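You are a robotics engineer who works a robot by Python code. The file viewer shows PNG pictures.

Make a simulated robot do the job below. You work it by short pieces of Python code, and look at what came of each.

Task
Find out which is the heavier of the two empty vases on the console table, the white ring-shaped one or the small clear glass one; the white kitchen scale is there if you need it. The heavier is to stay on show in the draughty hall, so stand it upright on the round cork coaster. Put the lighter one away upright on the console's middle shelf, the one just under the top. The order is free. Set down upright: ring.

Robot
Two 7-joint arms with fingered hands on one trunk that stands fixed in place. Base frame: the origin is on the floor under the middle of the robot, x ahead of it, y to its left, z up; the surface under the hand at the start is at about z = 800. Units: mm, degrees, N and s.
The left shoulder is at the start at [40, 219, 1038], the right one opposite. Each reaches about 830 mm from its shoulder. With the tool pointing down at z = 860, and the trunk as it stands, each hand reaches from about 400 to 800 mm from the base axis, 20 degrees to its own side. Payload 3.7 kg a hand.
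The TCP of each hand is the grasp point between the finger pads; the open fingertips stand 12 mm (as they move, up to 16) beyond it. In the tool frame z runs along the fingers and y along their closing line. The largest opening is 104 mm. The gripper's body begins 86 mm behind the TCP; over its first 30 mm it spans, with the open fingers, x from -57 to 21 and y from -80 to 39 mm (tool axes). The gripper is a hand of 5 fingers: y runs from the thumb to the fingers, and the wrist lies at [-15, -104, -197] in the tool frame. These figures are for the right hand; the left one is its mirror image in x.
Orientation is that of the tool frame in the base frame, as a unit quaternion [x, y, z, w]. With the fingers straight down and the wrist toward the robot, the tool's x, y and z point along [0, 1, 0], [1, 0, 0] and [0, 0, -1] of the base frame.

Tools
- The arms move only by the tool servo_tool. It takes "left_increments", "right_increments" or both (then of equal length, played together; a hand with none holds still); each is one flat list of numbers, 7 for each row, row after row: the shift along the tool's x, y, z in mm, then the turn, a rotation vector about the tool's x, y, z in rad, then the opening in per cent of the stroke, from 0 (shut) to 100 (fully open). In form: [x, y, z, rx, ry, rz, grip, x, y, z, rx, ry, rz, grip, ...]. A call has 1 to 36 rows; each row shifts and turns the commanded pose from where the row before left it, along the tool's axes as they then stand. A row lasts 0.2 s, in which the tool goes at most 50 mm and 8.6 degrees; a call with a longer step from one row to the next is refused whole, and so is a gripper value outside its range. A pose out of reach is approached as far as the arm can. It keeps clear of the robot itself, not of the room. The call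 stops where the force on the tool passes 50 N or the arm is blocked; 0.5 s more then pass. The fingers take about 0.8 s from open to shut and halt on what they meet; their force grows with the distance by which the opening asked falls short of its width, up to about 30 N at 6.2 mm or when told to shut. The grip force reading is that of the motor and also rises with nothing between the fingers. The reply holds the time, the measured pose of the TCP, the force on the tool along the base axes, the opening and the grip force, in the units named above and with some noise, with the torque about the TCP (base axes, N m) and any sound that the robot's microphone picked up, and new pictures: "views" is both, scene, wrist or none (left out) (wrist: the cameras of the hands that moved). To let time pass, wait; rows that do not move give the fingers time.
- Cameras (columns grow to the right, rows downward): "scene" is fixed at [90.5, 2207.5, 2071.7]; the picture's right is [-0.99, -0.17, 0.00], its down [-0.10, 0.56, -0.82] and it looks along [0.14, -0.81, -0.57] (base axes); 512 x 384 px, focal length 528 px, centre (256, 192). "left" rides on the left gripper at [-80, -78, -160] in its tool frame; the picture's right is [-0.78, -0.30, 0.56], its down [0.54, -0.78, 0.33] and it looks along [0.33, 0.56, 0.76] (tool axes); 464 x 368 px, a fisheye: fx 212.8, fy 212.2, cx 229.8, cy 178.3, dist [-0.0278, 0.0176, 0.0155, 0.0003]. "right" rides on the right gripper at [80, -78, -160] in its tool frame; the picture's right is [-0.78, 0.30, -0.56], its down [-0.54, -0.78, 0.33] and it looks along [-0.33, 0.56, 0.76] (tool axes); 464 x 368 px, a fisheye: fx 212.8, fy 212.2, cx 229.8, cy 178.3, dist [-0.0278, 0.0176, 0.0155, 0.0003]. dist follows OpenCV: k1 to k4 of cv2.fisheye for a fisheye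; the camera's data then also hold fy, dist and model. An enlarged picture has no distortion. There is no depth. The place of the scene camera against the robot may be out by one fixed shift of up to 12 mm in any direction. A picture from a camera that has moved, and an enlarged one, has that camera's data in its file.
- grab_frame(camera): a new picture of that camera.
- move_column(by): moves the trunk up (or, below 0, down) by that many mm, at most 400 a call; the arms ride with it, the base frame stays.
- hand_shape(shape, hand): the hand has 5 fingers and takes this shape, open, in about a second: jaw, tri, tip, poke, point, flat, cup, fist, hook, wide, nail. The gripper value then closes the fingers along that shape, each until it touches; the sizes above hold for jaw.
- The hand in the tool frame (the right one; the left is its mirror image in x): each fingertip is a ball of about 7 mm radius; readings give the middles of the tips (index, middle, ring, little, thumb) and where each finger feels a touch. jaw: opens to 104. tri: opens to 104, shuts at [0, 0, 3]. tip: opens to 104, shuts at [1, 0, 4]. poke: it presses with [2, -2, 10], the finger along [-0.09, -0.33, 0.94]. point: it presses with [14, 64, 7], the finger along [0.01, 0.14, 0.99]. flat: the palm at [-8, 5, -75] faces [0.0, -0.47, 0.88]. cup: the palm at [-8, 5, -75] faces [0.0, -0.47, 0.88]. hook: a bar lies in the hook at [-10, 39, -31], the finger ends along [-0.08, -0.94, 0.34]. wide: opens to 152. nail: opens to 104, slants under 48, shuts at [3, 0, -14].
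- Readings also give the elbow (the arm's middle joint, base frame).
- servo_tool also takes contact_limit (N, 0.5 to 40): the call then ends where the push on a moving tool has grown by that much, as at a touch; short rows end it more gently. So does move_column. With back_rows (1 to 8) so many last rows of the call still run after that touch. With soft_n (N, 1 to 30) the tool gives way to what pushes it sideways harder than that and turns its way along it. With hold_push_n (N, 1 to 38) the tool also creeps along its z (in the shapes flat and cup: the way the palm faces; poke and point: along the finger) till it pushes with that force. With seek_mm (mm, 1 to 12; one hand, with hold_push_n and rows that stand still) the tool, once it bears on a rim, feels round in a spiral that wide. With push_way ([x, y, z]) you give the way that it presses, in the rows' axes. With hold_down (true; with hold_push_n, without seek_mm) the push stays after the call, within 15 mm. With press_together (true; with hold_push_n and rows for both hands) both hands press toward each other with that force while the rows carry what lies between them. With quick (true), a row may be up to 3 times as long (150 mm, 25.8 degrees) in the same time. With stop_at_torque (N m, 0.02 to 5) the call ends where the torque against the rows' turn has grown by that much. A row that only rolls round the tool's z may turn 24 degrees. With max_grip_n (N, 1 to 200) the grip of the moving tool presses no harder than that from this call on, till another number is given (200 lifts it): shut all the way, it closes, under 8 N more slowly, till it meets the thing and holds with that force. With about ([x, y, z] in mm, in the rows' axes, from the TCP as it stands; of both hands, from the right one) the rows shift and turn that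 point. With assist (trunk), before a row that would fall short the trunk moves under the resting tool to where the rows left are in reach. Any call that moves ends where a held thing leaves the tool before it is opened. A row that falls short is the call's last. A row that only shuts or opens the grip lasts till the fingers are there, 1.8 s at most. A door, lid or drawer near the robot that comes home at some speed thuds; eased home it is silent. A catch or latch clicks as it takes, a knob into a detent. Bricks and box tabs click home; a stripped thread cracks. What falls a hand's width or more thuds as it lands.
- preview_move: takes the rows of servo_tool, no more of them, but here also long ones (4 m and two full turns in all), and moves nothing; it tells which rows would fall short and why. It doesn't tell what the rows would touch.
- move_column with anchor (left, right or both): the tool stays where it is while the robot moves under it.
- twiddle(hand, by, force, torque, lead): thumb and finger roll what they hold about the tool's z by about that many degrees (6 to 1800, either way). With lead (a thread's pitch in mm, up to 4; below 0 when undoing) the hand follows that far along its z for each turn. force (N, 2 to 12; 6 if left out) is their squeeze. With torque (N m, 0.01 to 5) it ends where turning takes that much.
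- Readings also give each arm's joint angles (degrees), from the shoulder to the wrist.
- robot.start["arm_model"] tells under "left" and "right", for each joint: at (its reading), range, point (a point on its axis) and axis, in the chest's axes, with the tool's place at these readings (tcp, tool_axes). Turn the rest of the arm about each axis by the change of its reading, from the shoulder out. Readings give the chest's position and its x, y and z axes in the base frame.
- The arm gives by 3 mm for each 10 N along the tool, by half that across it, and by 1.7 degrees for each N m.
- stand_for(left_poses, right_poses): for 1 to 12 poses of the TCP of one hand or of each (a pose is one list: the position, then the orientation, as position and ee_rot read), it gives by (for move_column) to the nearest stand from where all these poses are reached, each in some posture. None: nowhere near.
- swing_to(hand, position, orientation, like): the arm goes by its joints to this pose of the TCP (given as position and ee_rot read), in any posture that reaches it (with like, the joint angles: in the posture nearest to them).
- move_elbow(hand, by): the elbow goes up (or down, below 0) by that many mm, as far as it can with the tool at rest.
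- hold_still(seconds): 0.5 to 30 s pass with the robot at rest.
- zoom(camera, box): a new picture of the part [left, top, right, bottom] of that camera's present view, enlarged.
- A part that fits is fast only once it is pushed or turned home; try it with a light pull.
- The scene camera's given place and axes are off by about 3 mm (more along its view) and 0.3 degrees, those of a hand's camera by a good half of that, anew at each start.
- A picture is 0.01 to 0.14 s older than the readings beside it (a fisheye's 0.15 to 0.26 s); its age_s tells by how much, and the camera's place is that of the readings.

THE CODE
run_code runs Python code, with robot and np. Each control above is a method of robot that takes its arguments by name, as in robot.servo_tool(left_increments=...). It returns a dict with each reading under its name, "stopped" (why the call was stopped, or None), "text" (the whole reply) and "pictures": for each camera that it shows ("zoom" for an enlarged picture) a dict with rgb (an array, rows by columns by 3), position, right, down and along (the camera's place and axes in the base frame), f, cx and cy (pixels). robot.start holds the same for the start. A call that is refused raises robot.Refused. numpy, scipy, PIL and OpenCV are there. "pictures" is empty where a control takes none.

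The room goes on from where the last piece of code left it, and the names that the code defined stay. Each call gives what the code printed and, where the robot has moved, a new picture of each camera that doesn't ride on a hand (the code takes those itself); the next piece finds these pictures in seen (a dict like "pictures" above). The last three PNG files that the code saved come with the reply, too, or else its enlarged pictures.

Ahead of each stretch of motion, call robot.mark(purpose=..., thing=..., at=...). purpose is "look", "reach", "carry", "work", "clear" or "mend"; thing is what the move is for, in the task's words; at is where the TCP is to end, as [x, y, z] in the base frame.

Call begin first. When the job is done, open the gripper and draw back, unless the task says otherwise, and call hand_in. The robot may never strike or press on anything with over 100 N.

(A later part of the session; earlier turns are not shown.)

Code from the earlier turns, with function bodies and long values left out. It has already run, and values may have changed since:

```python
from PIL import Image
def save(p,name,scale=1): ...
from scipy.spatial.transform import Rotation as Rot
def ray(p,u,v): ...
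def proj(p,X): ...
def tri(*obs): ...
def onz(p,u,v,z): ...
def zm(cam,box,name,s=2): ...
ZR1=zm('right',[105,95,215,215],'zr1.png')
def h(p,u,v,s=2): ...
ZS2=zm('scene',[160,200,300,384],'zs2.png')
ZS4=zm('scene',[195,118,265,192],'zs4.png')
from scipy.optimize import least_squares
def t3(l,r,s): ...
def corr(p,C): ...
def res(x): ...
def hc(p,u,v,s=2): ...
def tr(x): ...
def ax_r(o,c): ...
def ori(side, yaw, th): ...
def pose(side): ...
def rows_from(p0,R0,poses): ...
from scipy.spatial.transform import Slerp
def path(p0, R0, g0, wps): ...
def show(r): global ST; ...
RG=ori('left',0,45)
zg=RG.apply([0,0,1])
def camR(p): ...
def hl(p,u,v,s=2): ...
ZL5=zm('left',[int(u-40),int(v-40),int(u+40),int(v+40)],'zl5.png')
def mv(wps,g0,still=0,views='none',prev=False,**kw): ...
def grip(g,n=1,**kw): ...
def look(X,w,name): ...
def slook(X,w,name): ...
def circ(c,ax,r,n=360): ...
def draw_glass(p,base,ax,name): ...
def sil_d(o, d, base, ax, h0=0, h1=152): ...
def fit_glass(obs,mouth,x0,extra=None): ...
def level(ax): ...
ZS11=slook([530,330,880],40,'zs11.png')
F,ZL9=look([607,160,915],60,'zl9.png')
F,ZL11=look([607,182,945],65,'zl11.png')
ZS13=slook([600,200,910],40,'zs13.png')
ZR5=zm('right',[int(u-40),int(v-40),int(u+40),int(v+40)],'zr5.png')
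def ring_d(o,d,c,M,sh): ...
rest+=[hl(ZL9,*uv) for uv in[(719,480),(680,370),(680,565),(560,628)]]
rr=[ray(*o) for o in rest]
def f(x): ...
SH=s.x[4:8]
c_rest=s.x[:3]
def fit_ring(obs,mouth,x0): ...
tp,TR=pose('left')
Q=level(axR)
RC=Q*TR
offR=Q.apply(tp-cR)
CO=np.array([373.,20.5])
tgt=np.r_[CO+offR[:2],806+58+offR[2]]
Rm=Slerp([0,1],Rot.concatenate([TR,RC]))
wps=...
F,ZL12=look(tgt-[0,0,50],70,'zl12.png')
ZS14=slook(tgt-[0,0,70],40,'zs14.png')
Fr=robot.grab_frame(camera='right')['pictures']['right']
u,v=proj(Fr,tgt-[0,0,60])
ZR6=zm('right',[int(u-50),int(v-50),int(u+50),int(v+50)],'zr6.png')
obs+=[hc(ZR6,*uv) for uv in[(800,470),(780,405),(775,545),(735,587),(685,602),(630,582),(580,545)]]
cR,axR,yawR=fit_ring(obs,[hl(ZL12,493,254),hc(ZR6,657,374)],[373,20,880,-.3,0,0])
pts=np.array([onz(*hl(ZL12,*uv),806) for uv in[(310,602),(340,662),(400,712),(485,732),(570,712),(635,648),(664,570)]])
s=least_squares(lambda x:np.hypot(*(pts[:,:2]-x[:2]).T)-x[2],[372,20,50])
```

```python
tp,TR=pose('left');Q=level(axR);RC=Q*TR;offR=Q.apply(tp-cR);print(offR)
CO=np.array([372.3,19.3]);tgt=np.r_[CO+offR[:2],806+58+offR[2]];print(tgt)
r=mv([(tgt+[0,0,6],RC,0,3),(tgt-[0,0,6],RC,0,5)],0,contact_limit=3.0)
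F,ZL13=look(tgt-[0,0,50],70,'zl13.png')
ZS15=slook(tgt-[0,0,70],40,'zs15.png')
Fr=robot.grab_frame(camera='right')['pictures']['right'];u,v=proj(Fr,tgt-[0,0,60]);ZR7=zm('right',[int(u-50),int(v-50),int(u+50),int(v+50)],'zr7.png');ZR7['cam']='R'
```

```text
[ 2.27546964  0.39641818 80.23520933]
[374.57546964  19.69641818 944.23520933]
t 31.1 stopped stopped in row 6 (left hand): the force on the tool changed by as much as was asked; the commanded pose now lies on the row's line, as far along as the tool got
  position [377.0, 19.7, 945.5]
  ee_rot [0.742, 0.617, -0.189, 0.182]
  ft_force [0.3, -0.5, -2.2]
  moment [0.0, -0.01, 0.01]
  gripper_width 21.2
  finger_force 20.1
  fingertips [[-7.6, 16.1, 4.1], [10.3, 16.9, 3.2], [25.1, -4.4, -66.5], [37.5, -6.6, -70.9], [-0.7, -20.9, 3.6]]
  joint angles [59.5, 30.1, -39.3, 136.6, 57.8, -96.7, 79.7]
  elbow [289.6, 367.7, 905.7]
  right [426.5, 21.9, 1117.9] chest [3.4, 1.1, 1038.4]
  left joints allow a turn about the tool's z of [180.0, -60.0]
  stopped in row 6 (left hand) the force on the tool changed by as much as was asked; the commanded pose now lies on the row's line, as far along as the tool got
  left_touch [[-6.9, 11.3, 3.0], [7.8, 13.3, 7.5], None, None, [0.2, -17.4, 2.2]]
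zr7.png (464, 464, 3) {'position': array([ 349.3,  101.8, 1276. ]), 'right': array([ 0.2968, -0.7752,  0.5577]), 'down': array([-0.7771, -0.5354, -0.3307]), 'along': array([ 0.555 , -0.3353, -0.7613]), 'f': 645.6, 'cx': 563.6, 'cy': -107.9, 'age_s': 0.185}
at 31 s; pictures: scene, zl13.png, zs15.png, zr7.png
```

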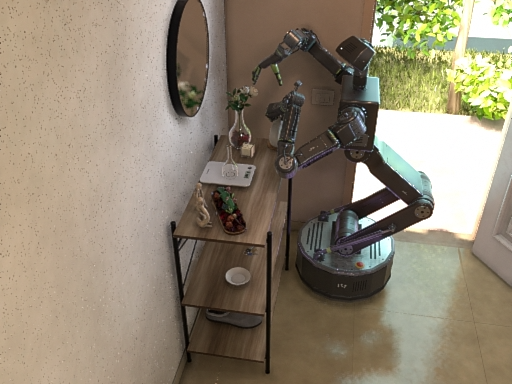

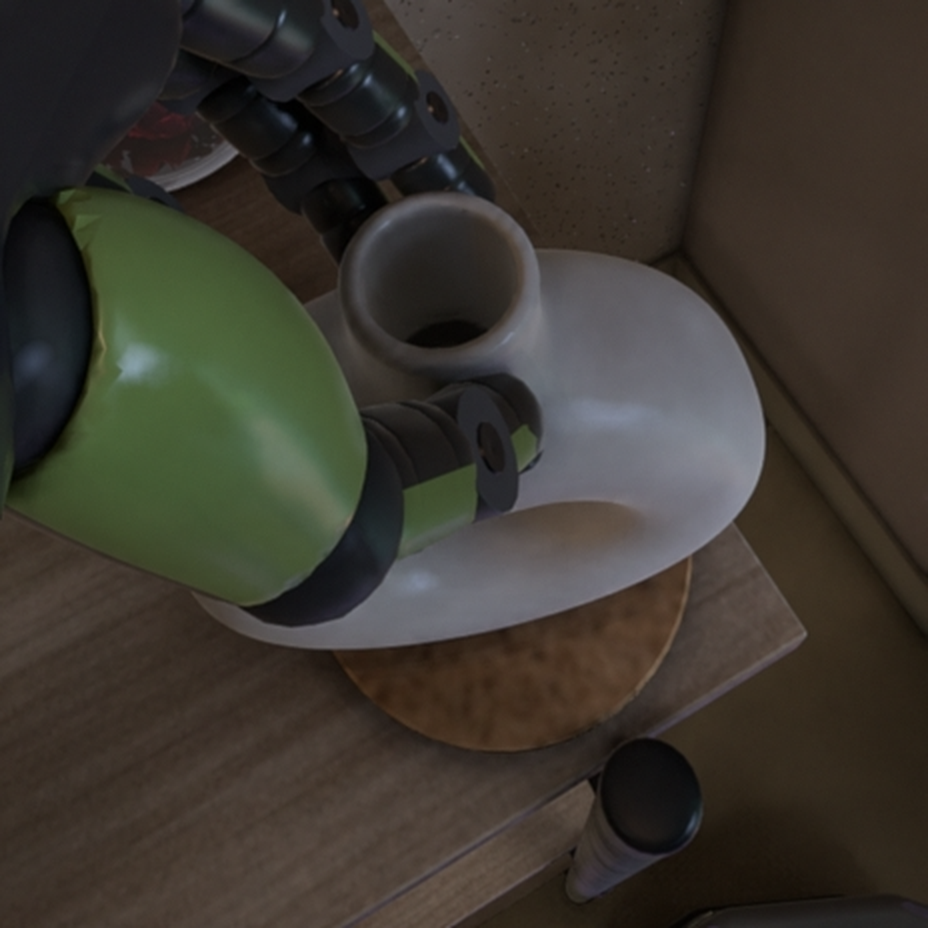

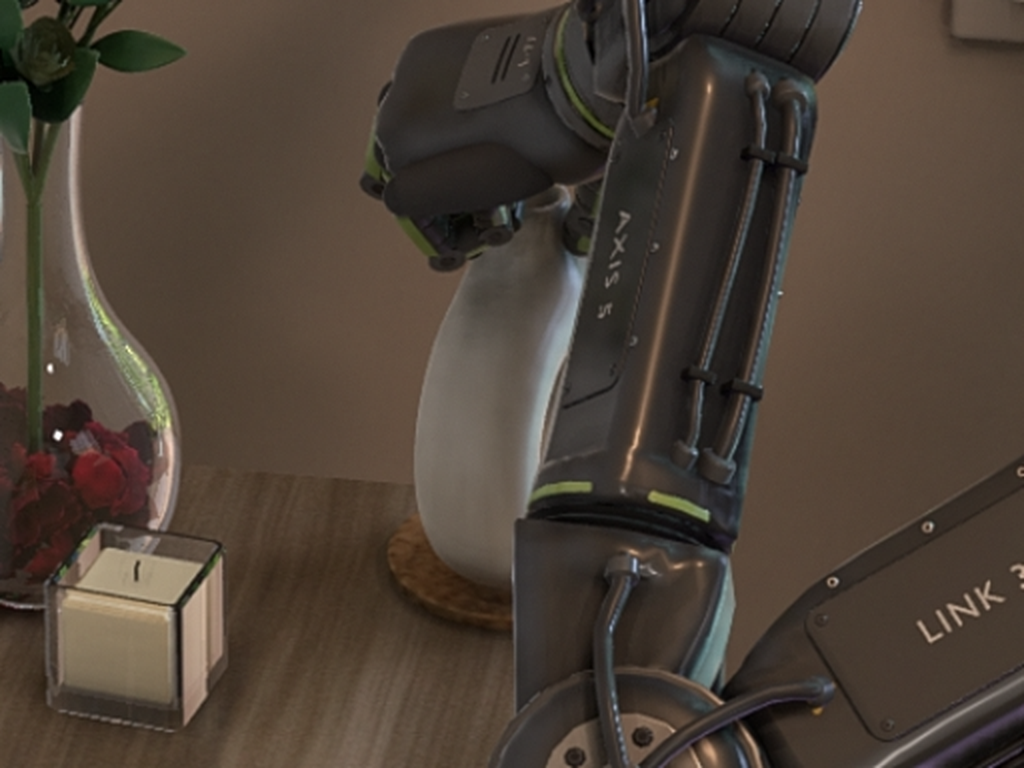

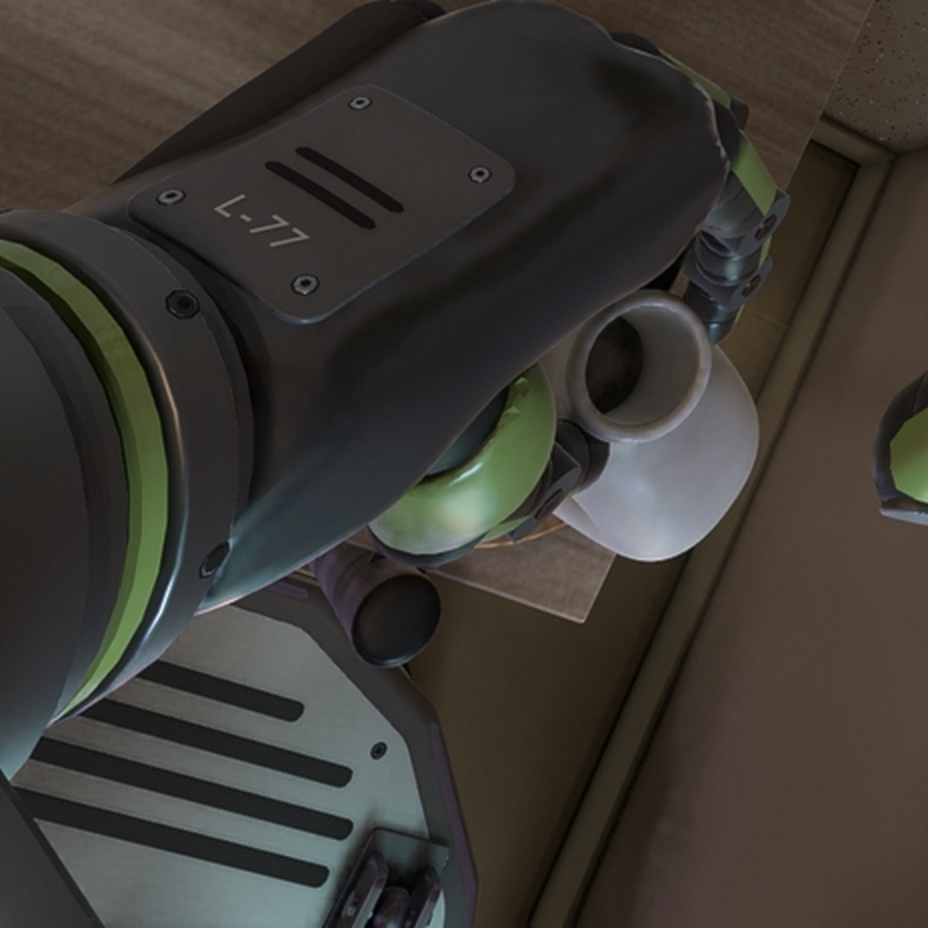

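```python
obs=[hl(ZL13,*uv) for uv in[(766,435),(746,355),(698,294),(630,261),(748,505),(690,558),(560,612),(440,640),(320,649),(230,628)]]
obs+=[hc(ZS15,*uv) for uv in[(414,465),(423,385),(420,520),(445,565),(490,586)]]
obs+=[hc(ZR7,*uv) for uv in[(759,440),(742,380),(735,505),(697,545),(650,561),(600,547),(560,520)]]
cR,axR,yawR=fit_ring(obs,[hl(ZL13,440,280),hc(ZR7,638,365)],[373,20,865,-.3,0,0])
if np.degrees(np.hypot(*axR[:2]))<2.5:
    tp,TR=pose('left');r=mv([(tp-[0,0,2.0],TR,0,1)],0,still=3)
```

```text
c [372.6  20.6 863.7] yaw -14.8 lean xy [ 1.1 -0.2] [-0.2 -0.6  0.4  0.9  1.   1.4  1.1  0.9  0.7  1.2  1.2  2.   0.9  0.5
 -0.9  1.   0.8  0.2  0.2 -0.2 -0.3 -0.6  1.3 -0.2  0.6 -0.2  0.  -0. ]
t 31.9 stopped None
  position [376.2, 20.6, 945.5]
  ee_rot [0.742, 0.617, -0.188, 0.183]
  ft_force [0.1, 1.1, 2.0]
  moment [0.03, 0.0, 0.05]
  gripper_width 20.8
  finger_force 19.7
  fingertips [[-7.6, 16.1, 4.1], [10.3, 16.9, 3.2], [25.1, -4.4, -66.5], [37.5, -6.6, -70.9], [-0.7, -20.9, 3.6]]
  joint angles [59.4, 30.1, -39.4, 136.8, 57.5, -96.7, 79.8]
  elbow [289.6, 367.7, 905.7]
  right [426.2, 22.0, 1118.1] chest [3.1, 1.2, 1038.4]
  left joints allow a turn about the tool's z of [180.0, -60.0]
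  left_mean force [0.31, 0.61, 1.64]
  left_touch [[-6.9, 11.8, 3.1], [7.3, 14.3, 8.0], None, None, [0.1, -17.1, 1.8]]
at 32 s; pictures: scene
```

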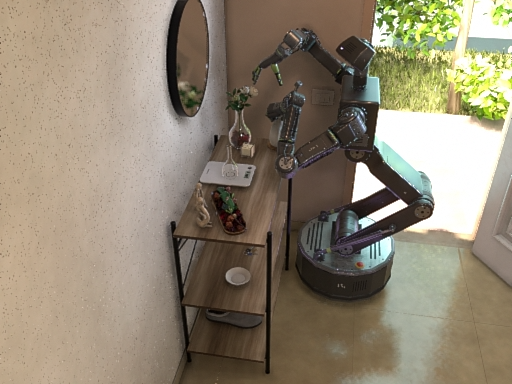

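```python
tp,TR=pose('left');zt_=TR.apply([0,0,1])
robot.mark(purpose='clear',thing='white ring-shaped vase on the coaster',at=(tp-55*zt_).round().tolist())
r=mv([(tp,TR,28,1),(tp,TR,36,1),(tp,TR,60,2)],20)
tp,TR=pose('left')
gg2=np.array([534,349.5,939.]);pre2=gg2-55*zg
Rm=Slerp([0,1],Rot.concatenate([TR,RG]))
wps=[(tp-50*zt_,TR,60,3),([405,140,1020],Rm(.3),60,3),([465,295,1028],Rm(.7),60,4),([520,385,1012],RG,60,3),(pre2,RG,60,2)]
mv(wps,60,prev=True)
robot.mark(purpose='reach',thing='small clear glass vase on the scale',at=gg2.tolist())
r=mv(wps,60)
F,ZL14=look([534,347,920],60,'zl14.png')
ZS16=slook([373,20,875],40,'zs16.png')
Fr=robot.grab_frame(camera='right')['pictures']['right'];u,v=proj(Fr,[373,20,880]);ZR8=zm('right',[int(u-50),int(v-50),int(u+50),int(v+50)],'zr8.png');ZR8['cam']='R'
```

```text
t 34.4 stopped None
  position [376.1, 20.6, 945.7]
  ee_rot [0.742, 0.617, -0.189, 0.182]
  ft_force [1.1, 1.2, 0.2]
  moment [-0.02, 0.01, 0.01]
  gripper_width 61.3
  finger_force 0.1
  fingertips [[-9.2, 38.0, 2.9], [7.8, 38.0, 4.3], [24.4, -6.8, -55.3], [36.2, -8.4, -61.9], [0.9, -38.4, 2.8]]
  joint angles [59.5, 30.0, -39.4, 136.7, 57.7, -96.8, 79.9]
  elbow [289.6, 367.7, 905.7]
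  right [426.3, 21.9, 1118.1] chest [3.2, 1.1, 1038.4]
  left joints allow a turn about the tool's z of [180.0, -60.0]
  left_mean force [0.01, 0.1, -0.01]
every row is in reach
left fingertips at the last pose, as now bent (base frame): [[571.0, 379.0, 981.0], [571.0, 391.0, 969.0], [526.0, 445.0, 999.0], [525.0, 458.0, 996.0], [494.0, 386.0, 975.0]]
t 37.8 stopped None
  position [533.2, 387.8, 975.7]
  ee_rot [0.653, 0.654, -0.271, 0.269]
  ft_force [-0.4, -0.3, -0.1]
  moment [0.02, 0.05, 0.01]
  gripper_width 61.2
  finger_force 0.0
  fingertips [[-9.2, 38.0, 2.9], [9.1, 37.4, 3.9], [24.4, -6.8, -55.3], [36.5, -9.1, -62.0], [0.9, -38.4, 2.8]]
  joint angles [51.2, 56.1, -7.4, 76.2, 91.2, -86.6, 19.6]
  elbow [192.8, 481.9, 941.8]
  right [426.2, 22.4, 1118.2] chest [0.4, 2.4, 1037.8]
  left joints allow a turn about the tool's z of [70.0, -110.0]
zr8.png (464, 464, 3) {'position': array([ 348.7,  102.8, 1278.4]), 'right': array([ 0.2972, -0.7758,  0.5567]), 'down': array([-0.7776, -0.535 , -0.3303]), 'along': array([ 0.554 , -0.3347, -0.7623]), 'f': 645.6, 'cx': 563.6, 'cy': -107.9, 'age_s': 0.187}
at 38 s; pictures: scene, zl14.png, zs16.png, zr8.png
```

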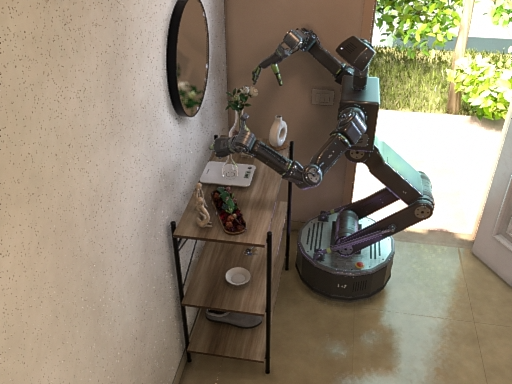

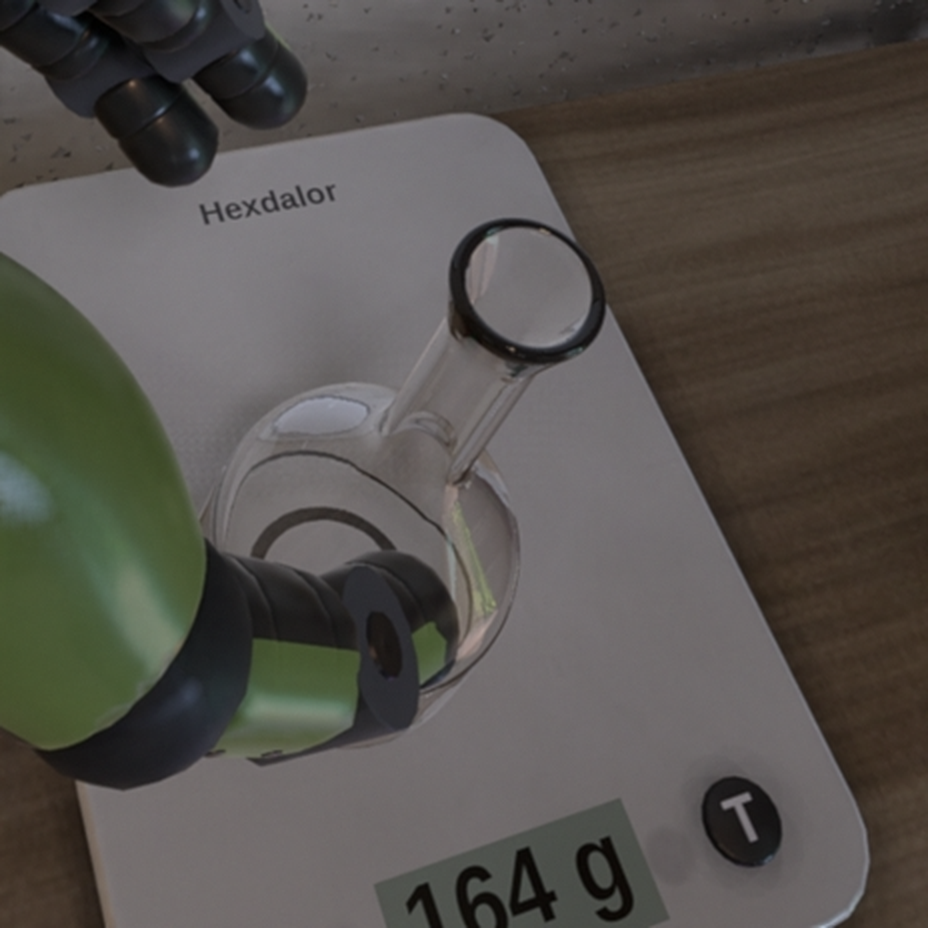

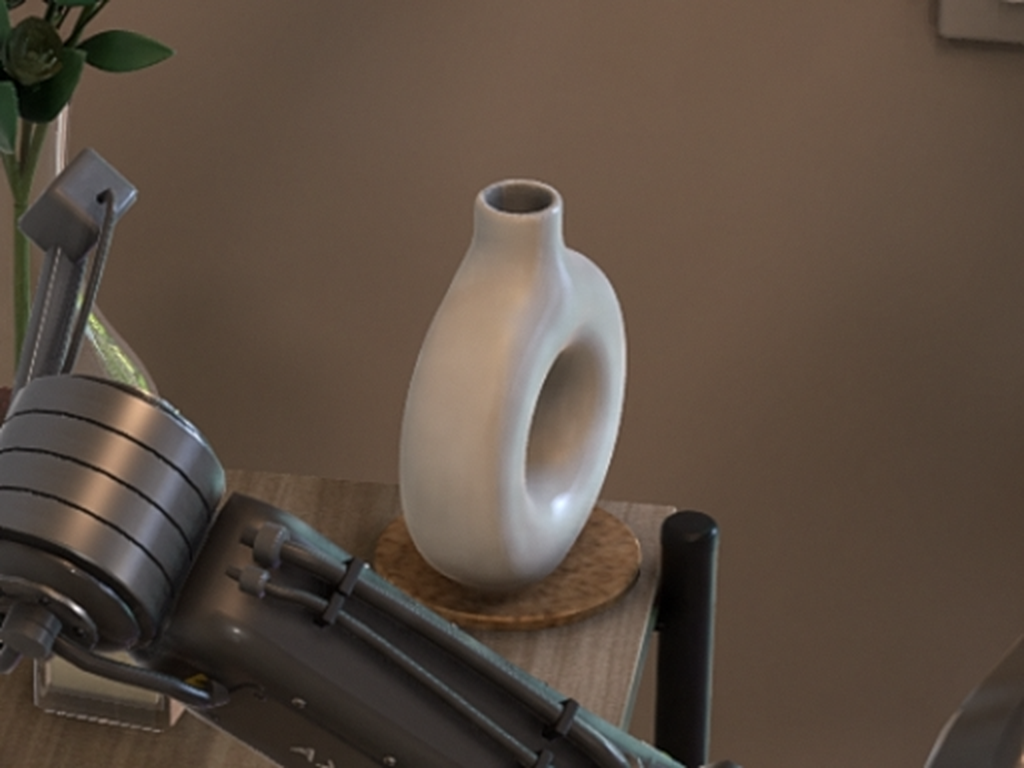

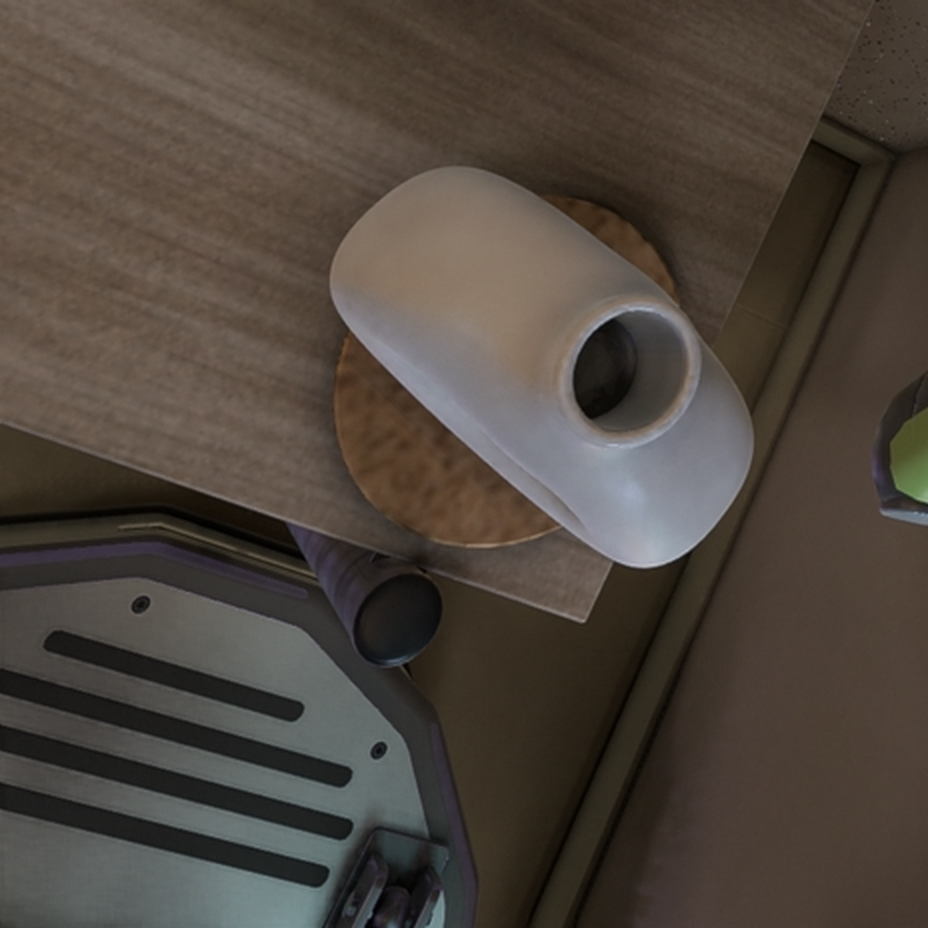

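```python
m=onz(*hl(ZL14,527,290),969);print(m,tri(hl(ZL14,527,290),hc(ZS11,492,186)),'T',onz(*hl(ZL14,741,822),821.3))
assert np.hypot(m[0]-533,m[1]-347.5)<5
gg2=np.array([m[0]+1.3,m[1]+1.2,939.]);print(gg2)
r=mv([(gg2,RG,50,4)],60)
r=grip(0,max_grip_n=14)
RS=ori('left',18,45)
Rm=Slerp([0,1],Rot.concatenate([RG,RS]))
wA=[([530,350,965],RG,0,2),([470,350,982],RG,0,2),([330,350,975],RG,0,4),([255,345,935],RG,0,3),([245,335,810],Rm(.3),0,4)]
wB=[([245,300,680],Rm(.8),0,4),([275,270,590],RS,0,3),([395,240,572],RS,0,4),([400,240,551],RS,0,2)]
mv(wA+wB,0,prev=True)
F,ZL15=look([534,347,920],60,'zl15.png')
```

```text
[532.7 347.9 969. ] (array([533. , 348.5, 970.6]), [0.9, 0.9]) T [462.2 274.6 821.3]
[534.  349.1 939. ]
t 39.1 stopped None
  position [533.1, 349.0, 939.5]
  ee_rot [0.654, 0.654, -0.268, 0.271]
  ft_force [-0.1, 0.2, -0.4]
  moment [0.04, 0.0, 0.01]
  gripper_width 51.3
  finger_force 0.0
  fingertips [[-8.6, 32.9, 3.6], [8.3, 32.8, 3.9], [24.4, -6.8, -55.3], [36.0, -8.0, -62.2], [-0.4, -33.8, 3.6]]
  joint angles [42.4, 54.6, -6.0, 85.0, 89.6, -80.2, 23.3]
  elbow [178.3, 478.7, 915.9]
  right [426.3, 22.2, 1118.1] chest [0.4, 2.0, 1037.8]
  left joints allow a turn about the tool's z of [80.0, -120.0]
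t 41.0 stopped None
  position [533.5, 349.4, 939.4]
  ee_rot [0.654, 0.654, -0.268, 0.271]
  ft_force [0.2, 0.5, -0.2]
  moment [0.02, -0.01, 0.02]
  gripper_width 8.0
  finger_force 9.1
  fingertips [[-8.9, 9.9, 4.0], [9.6, 7.8, 4.5], [24.4, -6.8, -55.3], [36.0, -8.0, -62.2], [-0.7, -16.4, 3.3]]
  joint angles [42.5, 54.6, -6.0, 84.8, 89.6, -80.3, 23.2]
  elbow [178.1, 476.6, 915.3]
  right [426.3, 22.3, 1118.1] chest [0.4, 2.0, 1037.8]
  left joints allow a turn about the tool's z of [80.0, -120.0]
  left_mean force [0.1, 0.19, 0.3]
  left_touch [[-6.6, 4.7, 3.3], [6.1, 3.9, 6.6], None, None, [-0.7, -11.6, 4.5]]
every row is in reach
left fingertips at the last pose, as now bent (base frame): [[412.0, 234.0, 555.0], [406.0, 246.0, 543.0], [376.0, 292.0, 574.0], [371.0, 303.0, 571.0], [384.0, 233.0, 550.0]]
at 41 s; pictures: scene, zl15.png
```

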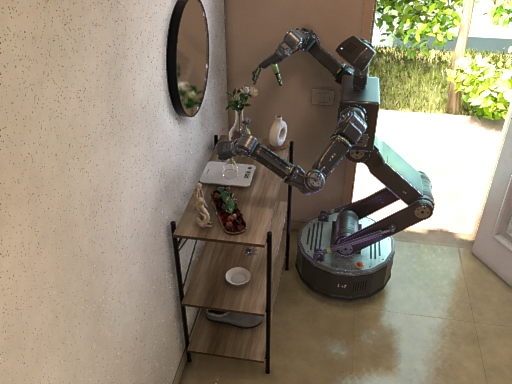

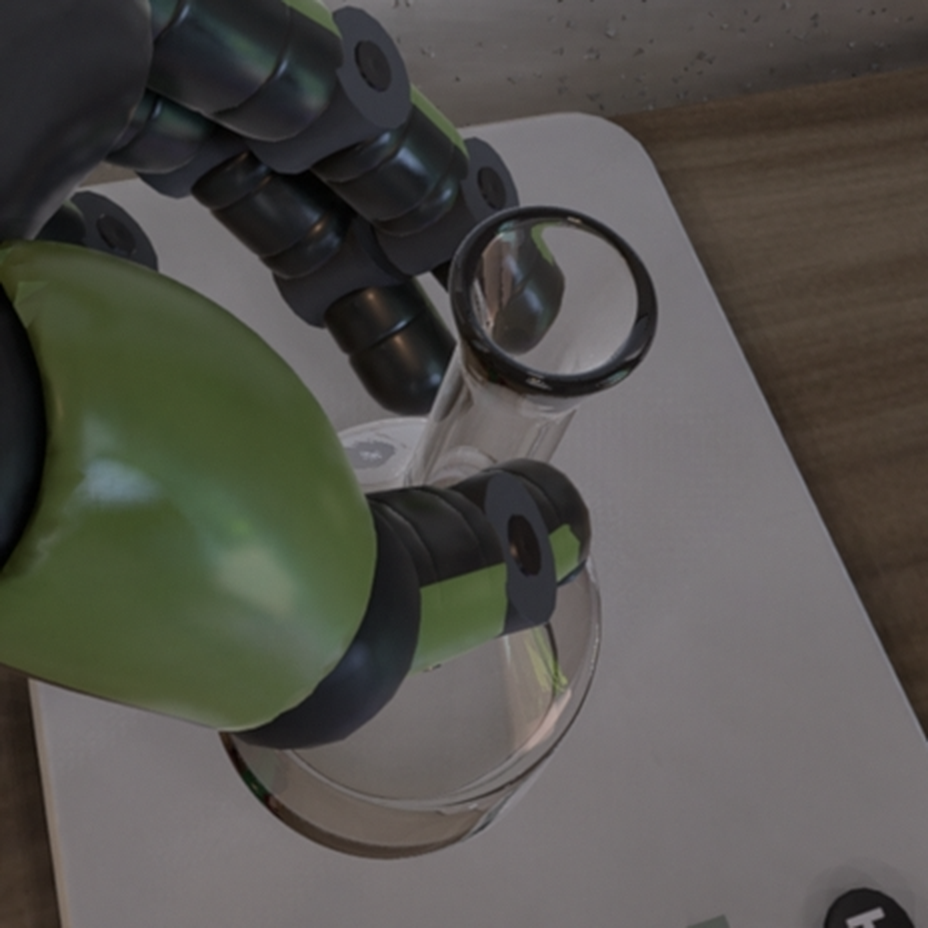

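```python
robot.mark(purpose='carry',thing='small clear glass vase (lighter) onto the middle shelf',at=[400,240,551])
r=mv(wA,0)
F,ZL16=look([400,240,480],75,'zl16.png');save(F,'l3.png',2)
tp,TR=pose('left');ZS17=slook(tp-[0,0,30],50,'zs17.png')
```

```text
t 45.0 stopped None
  position [244.0, 336.4, 811.0]
  ee_rot [0.623, 0.682, -0.26, 0.283]
  ft_force [-1.1, 0.2, -1.9]
  moment [0.03, 0.01, 0.04]
  gripper_width 7.2
  finger_force 14.2
  fingertips [[-8.9, 9.9, 4.0], [8.9, 8.7, 3.3], [26.3, -5.2, -65.5], [37.1, -6.5, -71.1], [0.2, -14.5, 2.7]]
  joint angles [-27.5, 21.8, 61.0, 131.6, 92.9, -93.1, 12.2]
  elbow [-84.4, 354.2, 778.2]
  right [424.6, 23.2, 1117.7] chest [0.2, 1.7, 1037.6]
  left joints allow a turn about the tool's z of [190.0, -150.0]
  left_touch [[-7.8, 6.7, 4.7], [4.9, 6.1, 9.7], None, None, [-1.5, -9.9, 4.3]]
at 45 s; pictures: scene, zl16.png, l3.png, zs17.png
```

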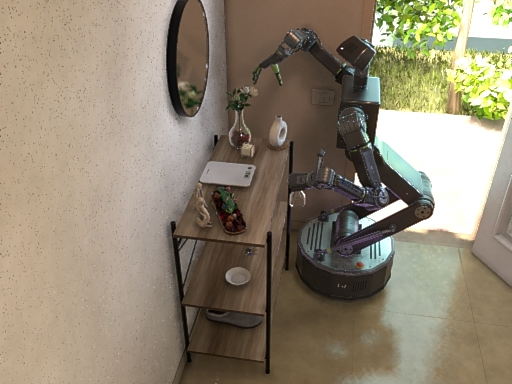

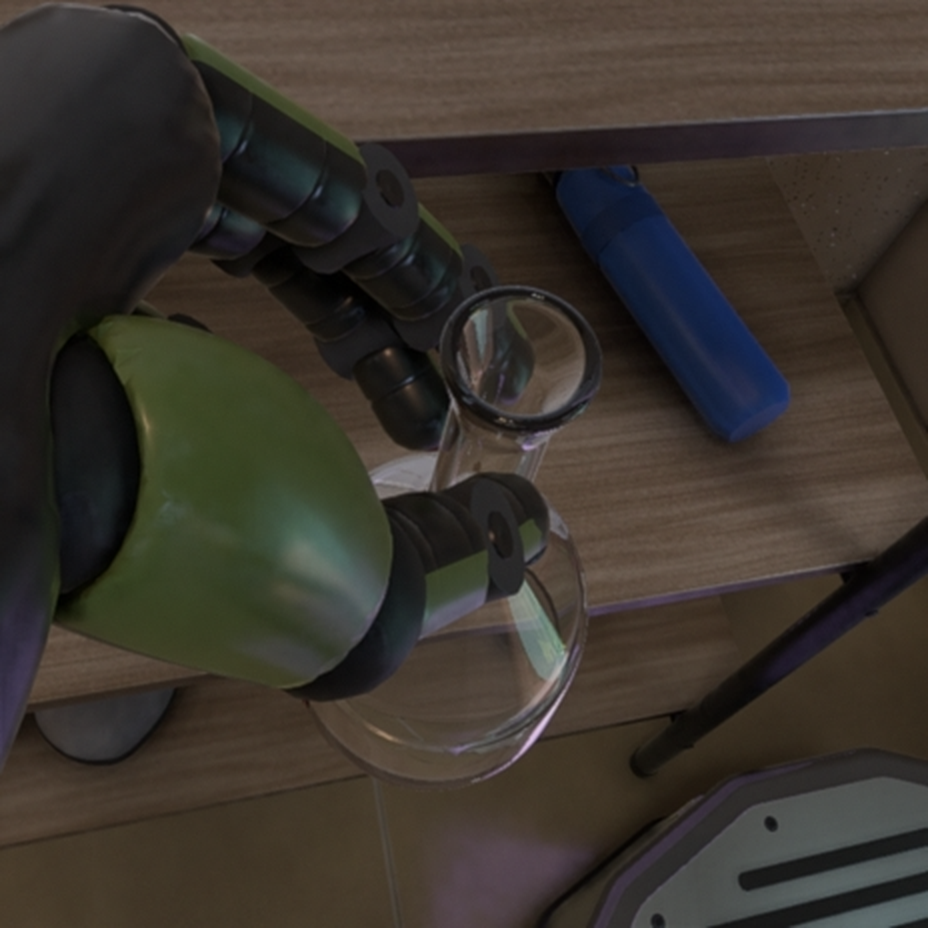

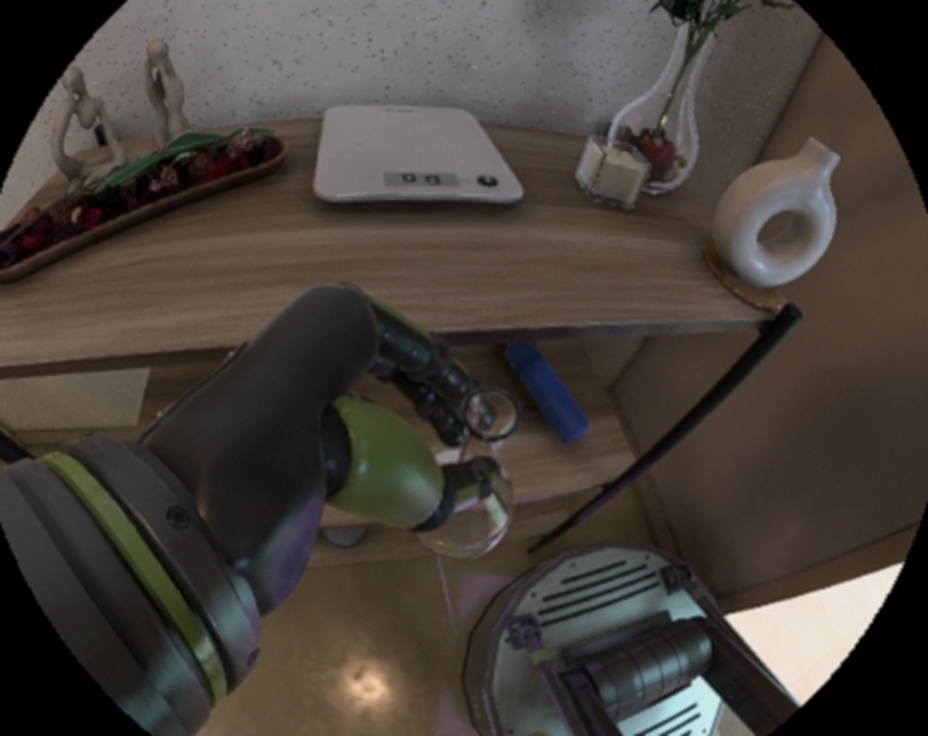

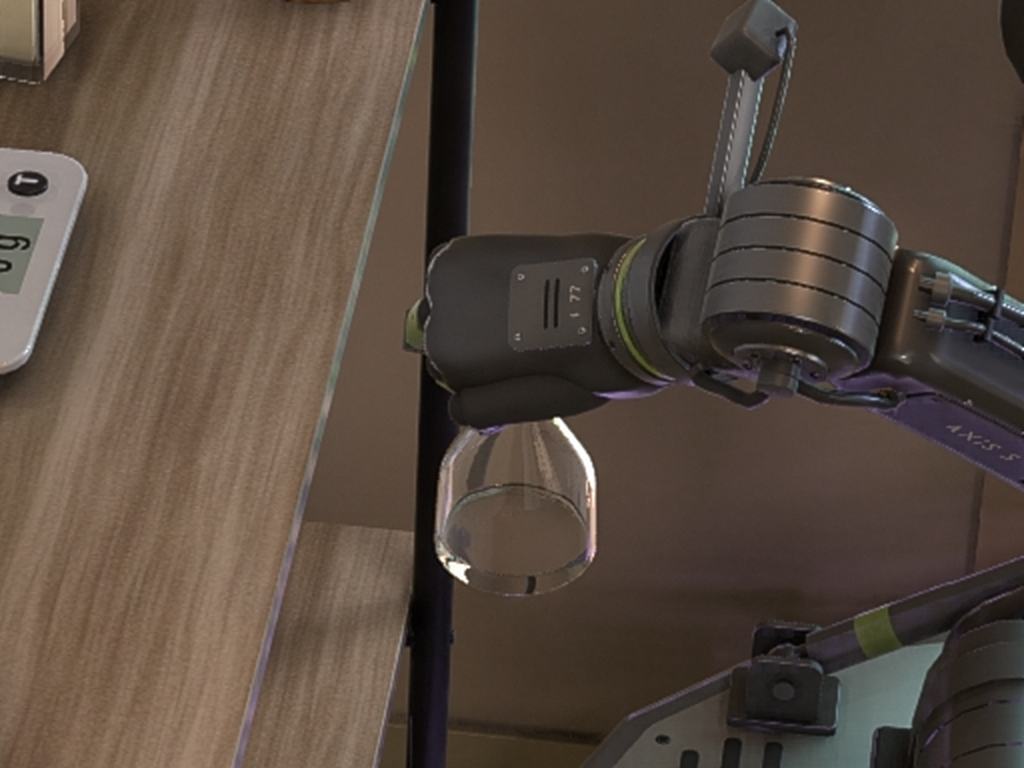

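```python
print('umbrella',[onz(*hl(ZL16,*uv),455) for uv in[(730,442),(790,400),(600,265),(558,190),(660,210)]])
for uv in[(590,608),(840,566),(40,703)]:
    o,d=ray(*hl(ZL16,*uv));print('shelf edge',(o+d*(317.5-o[0])/d[0]).round(1))
for uv in[(700,118),(700,160)]:
    o,d=ray(*hl(ZL16,*uv));print('top edge',(o+d*(317.5-o[0])/d[0]).round(1))
tp,TR=pose('left')
obs=[hl(ZL16,*uv) for uv in[(310,705),(360,765),(445,786),(520,755),(570,685),(587,600),(575,540),(436,470),(540,470),(395,457)]]+[hc(ZS17,*uv) for uv in[(436,480),(434,540),(598,540),(596,480),(515,597),(460,580),(575,580)]]
b,ax=fit_glass(obs,[hl(ZL16,521,358)],[244,330,690,0,0],extra=tp+TR.apply([0,-2,4]))
draw_glass(ZL16,b,ax,'a.png')
print([proj(ZL16,X)*2 for X in([400,240,432],[400,260,432],[442,386,435])])
```

```text
umbrella [array([382.1,  88.7, 455. ]), array([402.,  43., 455.]), array([503.6, 126.6, 455. ]), array([561.9, 136.5, 455. ]), array([540.5,  74.3, 455. ])]
shelf edge [317.5 181.  421.6]
shelf edge [317.5  33.4 419.6]
shelf edge [317.5 448.7 421.1]
top edge [317.5 261.6 801.7]
top edge [317.5 255.7 786.1]
[241.6 324.2 688.3] [-0.3  3.9] [-0.8 -0.7 -1.1 -1.   0.2 -0.7  0.1 -3.8  0.3  1.5  1.9 -0.2  1.2  1.
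 -0.  -0.2  0.6 -0.1  0.3 -0.2  0.8  0.8  0.4]
[array([443.53453473, 462.52379559]), array([407.36715243, 467.4053795 ]), array([158.82218052, 422.40721688])]
at 45 s; pictures: a.png
```

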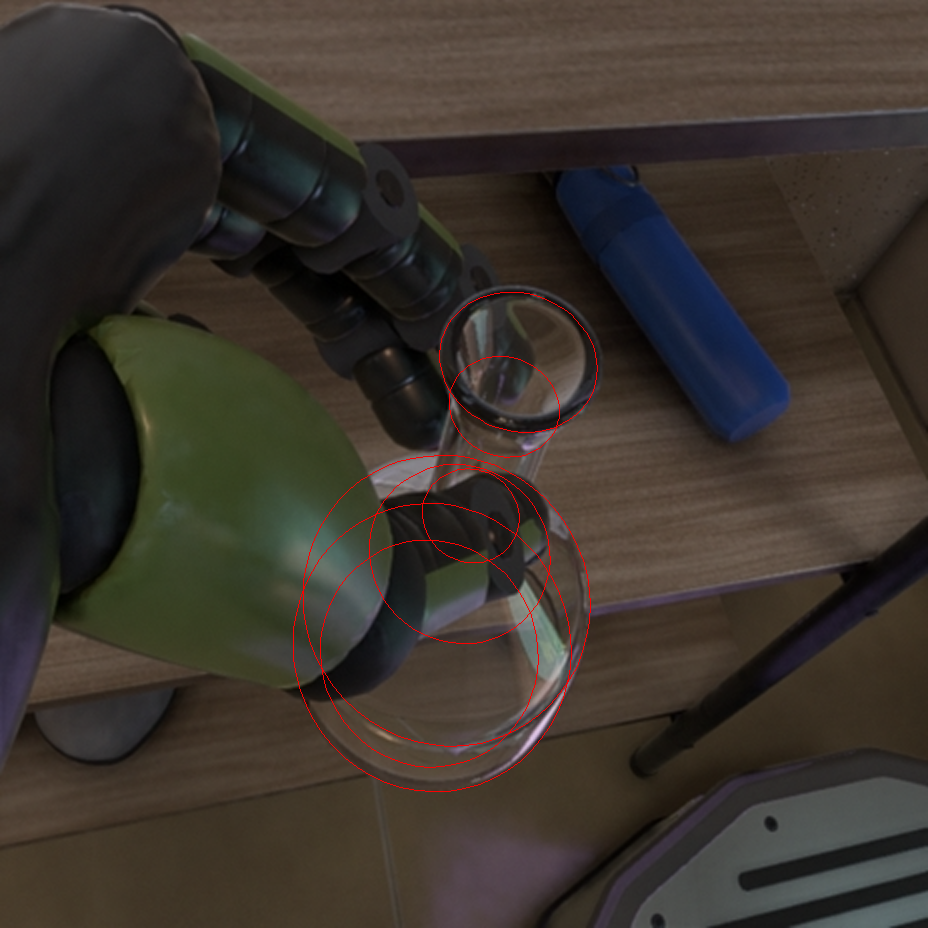

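```python
tp,TR=pose('left');Q=Rot.from_euler('z',13,degrees=True)*level(ax);RS=Q*TR;off=Q.apply(tp-b);print(off)
Rm=Slerp([0,1],Rot.concatenate([TR,RS]))
wB=[([243,310,690],Rm(.6),0,4),([268,280,598],RS,0,3),([340,260,578],RS,0,3),([400,247,572],RS,0,3)]
mv(wB,0,prev=True)
robot.mark(purpose='carry',thing='small clear glass vase (lighter) onto the middle shelf',at=[400,247,552])
r=mv(wB,0)
F,ZL17=look([400,245,500],75,'zl17.png');save(F,'l4.png',2)
tp,TR=pose('left');ZS18=slook(tp+[-60,0,30],60,'zs18.png')
```

```text
[  2.01585472   4.44010042 123.1976054 ]
every row is in reach
left fingertips at the last pose, as now bent (base frame): [[414.0, 241.0, 575.0], [408.0, 254.0, 564.0], [377.0, 305.0, 605.0], [372.0, 316.0, 602.0], [388.0, 240.0, 570.0]]
t 48.2 stopped None
  position [400.1, 248.2, 572.9]
  ee_rot [0.549, 0.759, -0.207, 0.284]
  ft_force [0.7, -0.6, -1.4]
  moment [0.03, 0.01, 0.04]
  gripper_width 7.2
  finger_force 13.6
  fingertips [[-8.9, 9.9, 4.0], [8.9, 8.7, 3.3], [26.3, -5.2, -65.5], [37.1, -6.5, -71.1], [0.2, -14.5, 2.7]]
  joint angles [-17.0, 14.0, 12.2, 102.6, 52.4, -45.7, 8.8]
  elbow [-31.8, 299.1, 740.8]
  right [425.1, 22.5, 1117.7] chest [1.6, 1.2, 1038.2]
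  left joints allow a turn about the tool's z of [170.0, -100.0]
  left_touch [[-8.5, 6.1, 3.8], [5.2, 6.0, 10.5], None, None, [-0.8, -10.5, 4.0]]
at 48 s; pictures: scene, zl17.png, l4.png, zs18.png
```

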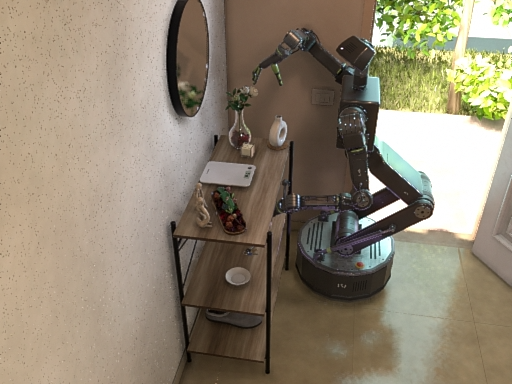

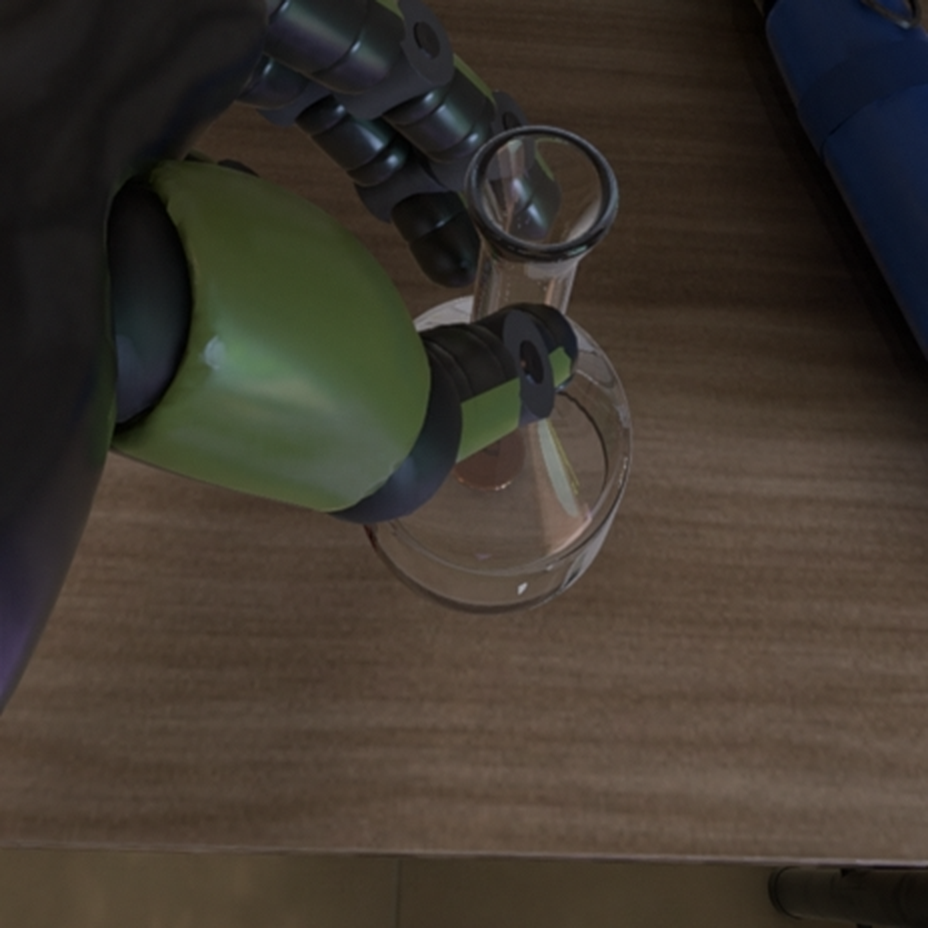

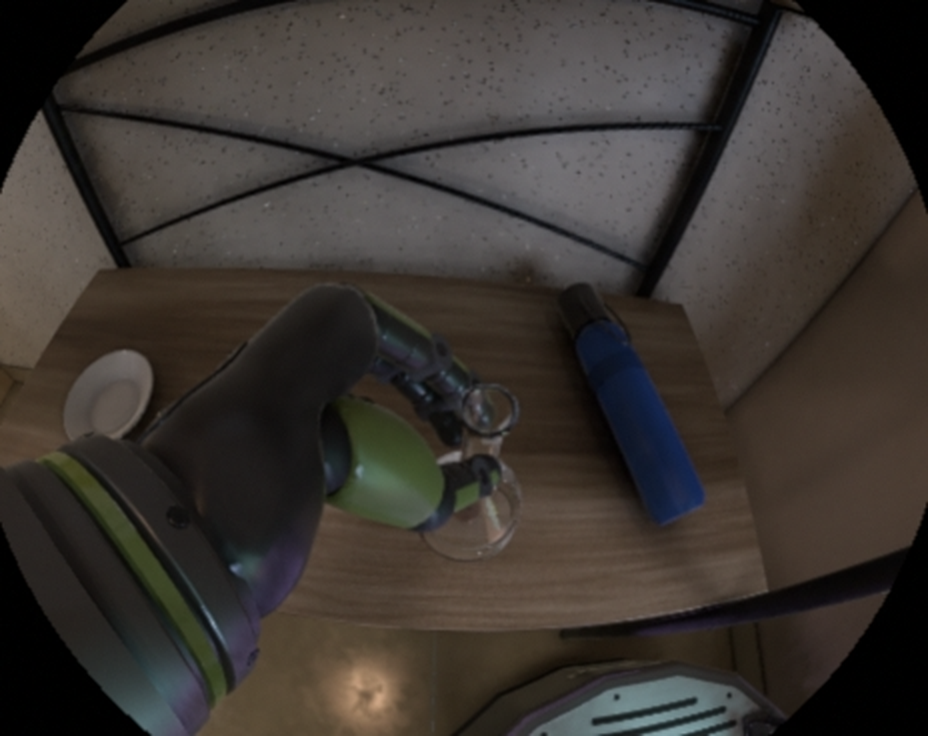

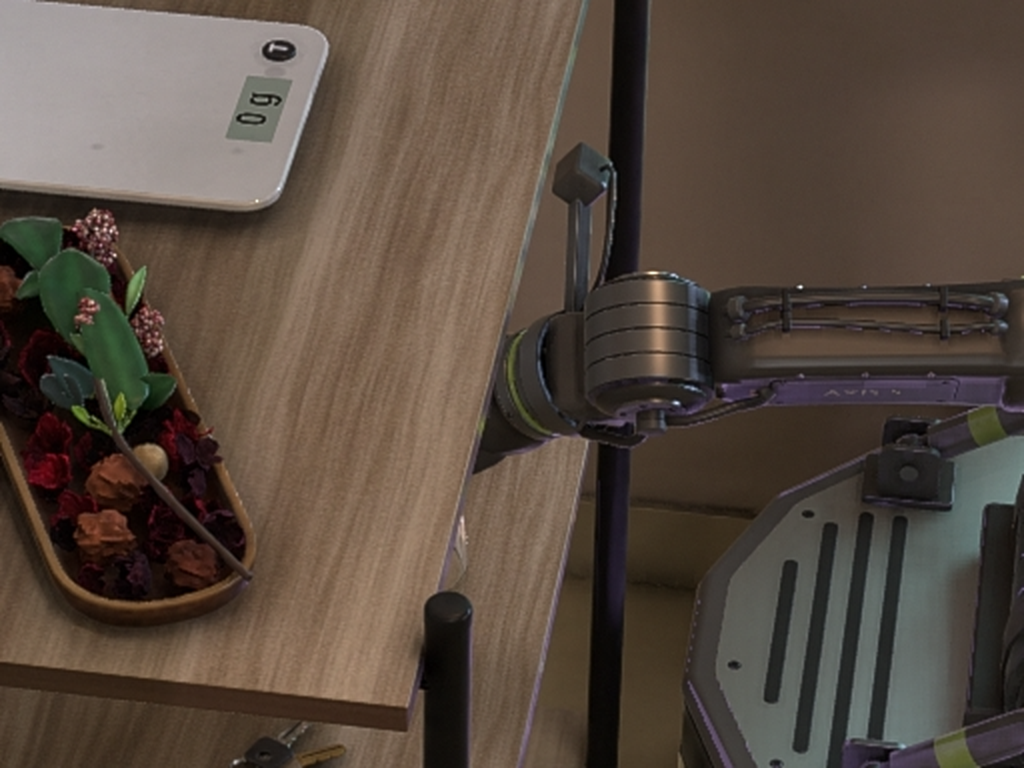

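```python
X=onz(*hl(ZL17,488,458),430);print(X)
F,ZL18=look(X,30,'zl18.png')
im=np.clip(ZL18['rgb'].astype(float)*1.8,0,255).astype(np.uint8);Image.fromarray(im).resize((928,928),Image.LANCZOS).save('zl18.png')
F,ZL19=look([450,300,430],110,'zl19.png')
im=np.clip(ZL19['rgb'].astype(float)*1.8,0,255).astype(np.uint8);Image.fromarray(im).resize((928,928),Image.LANCZOS).save('zl19.png')
for uv in[(100,269),(683,304)]:
    o,d=ray(*hl(F,*uv));print('back edge',(o+d*(667-o[0])/d[0]).round(1))
print('umb end',tri(hl(F,660,524),hl(ZL16,730,442)),tri(hl(F,683,304),hc(ZS2,0,0))[0]*0)
print('front edge',onz(*hl(ZL17,400,854),430))
```

```text
[407.  234.5 430. ]
back edge [667. 753. 426.]
back edge [667.  -40.9 426.7]
umb end (array([389.3,  78.3, 439.8]), [1.6, 1.6]) [ 0. -0. -0.]
front edge [314.1 254.9 430. ]
at 48 s; pictures: zl18.png, zl19.png
```

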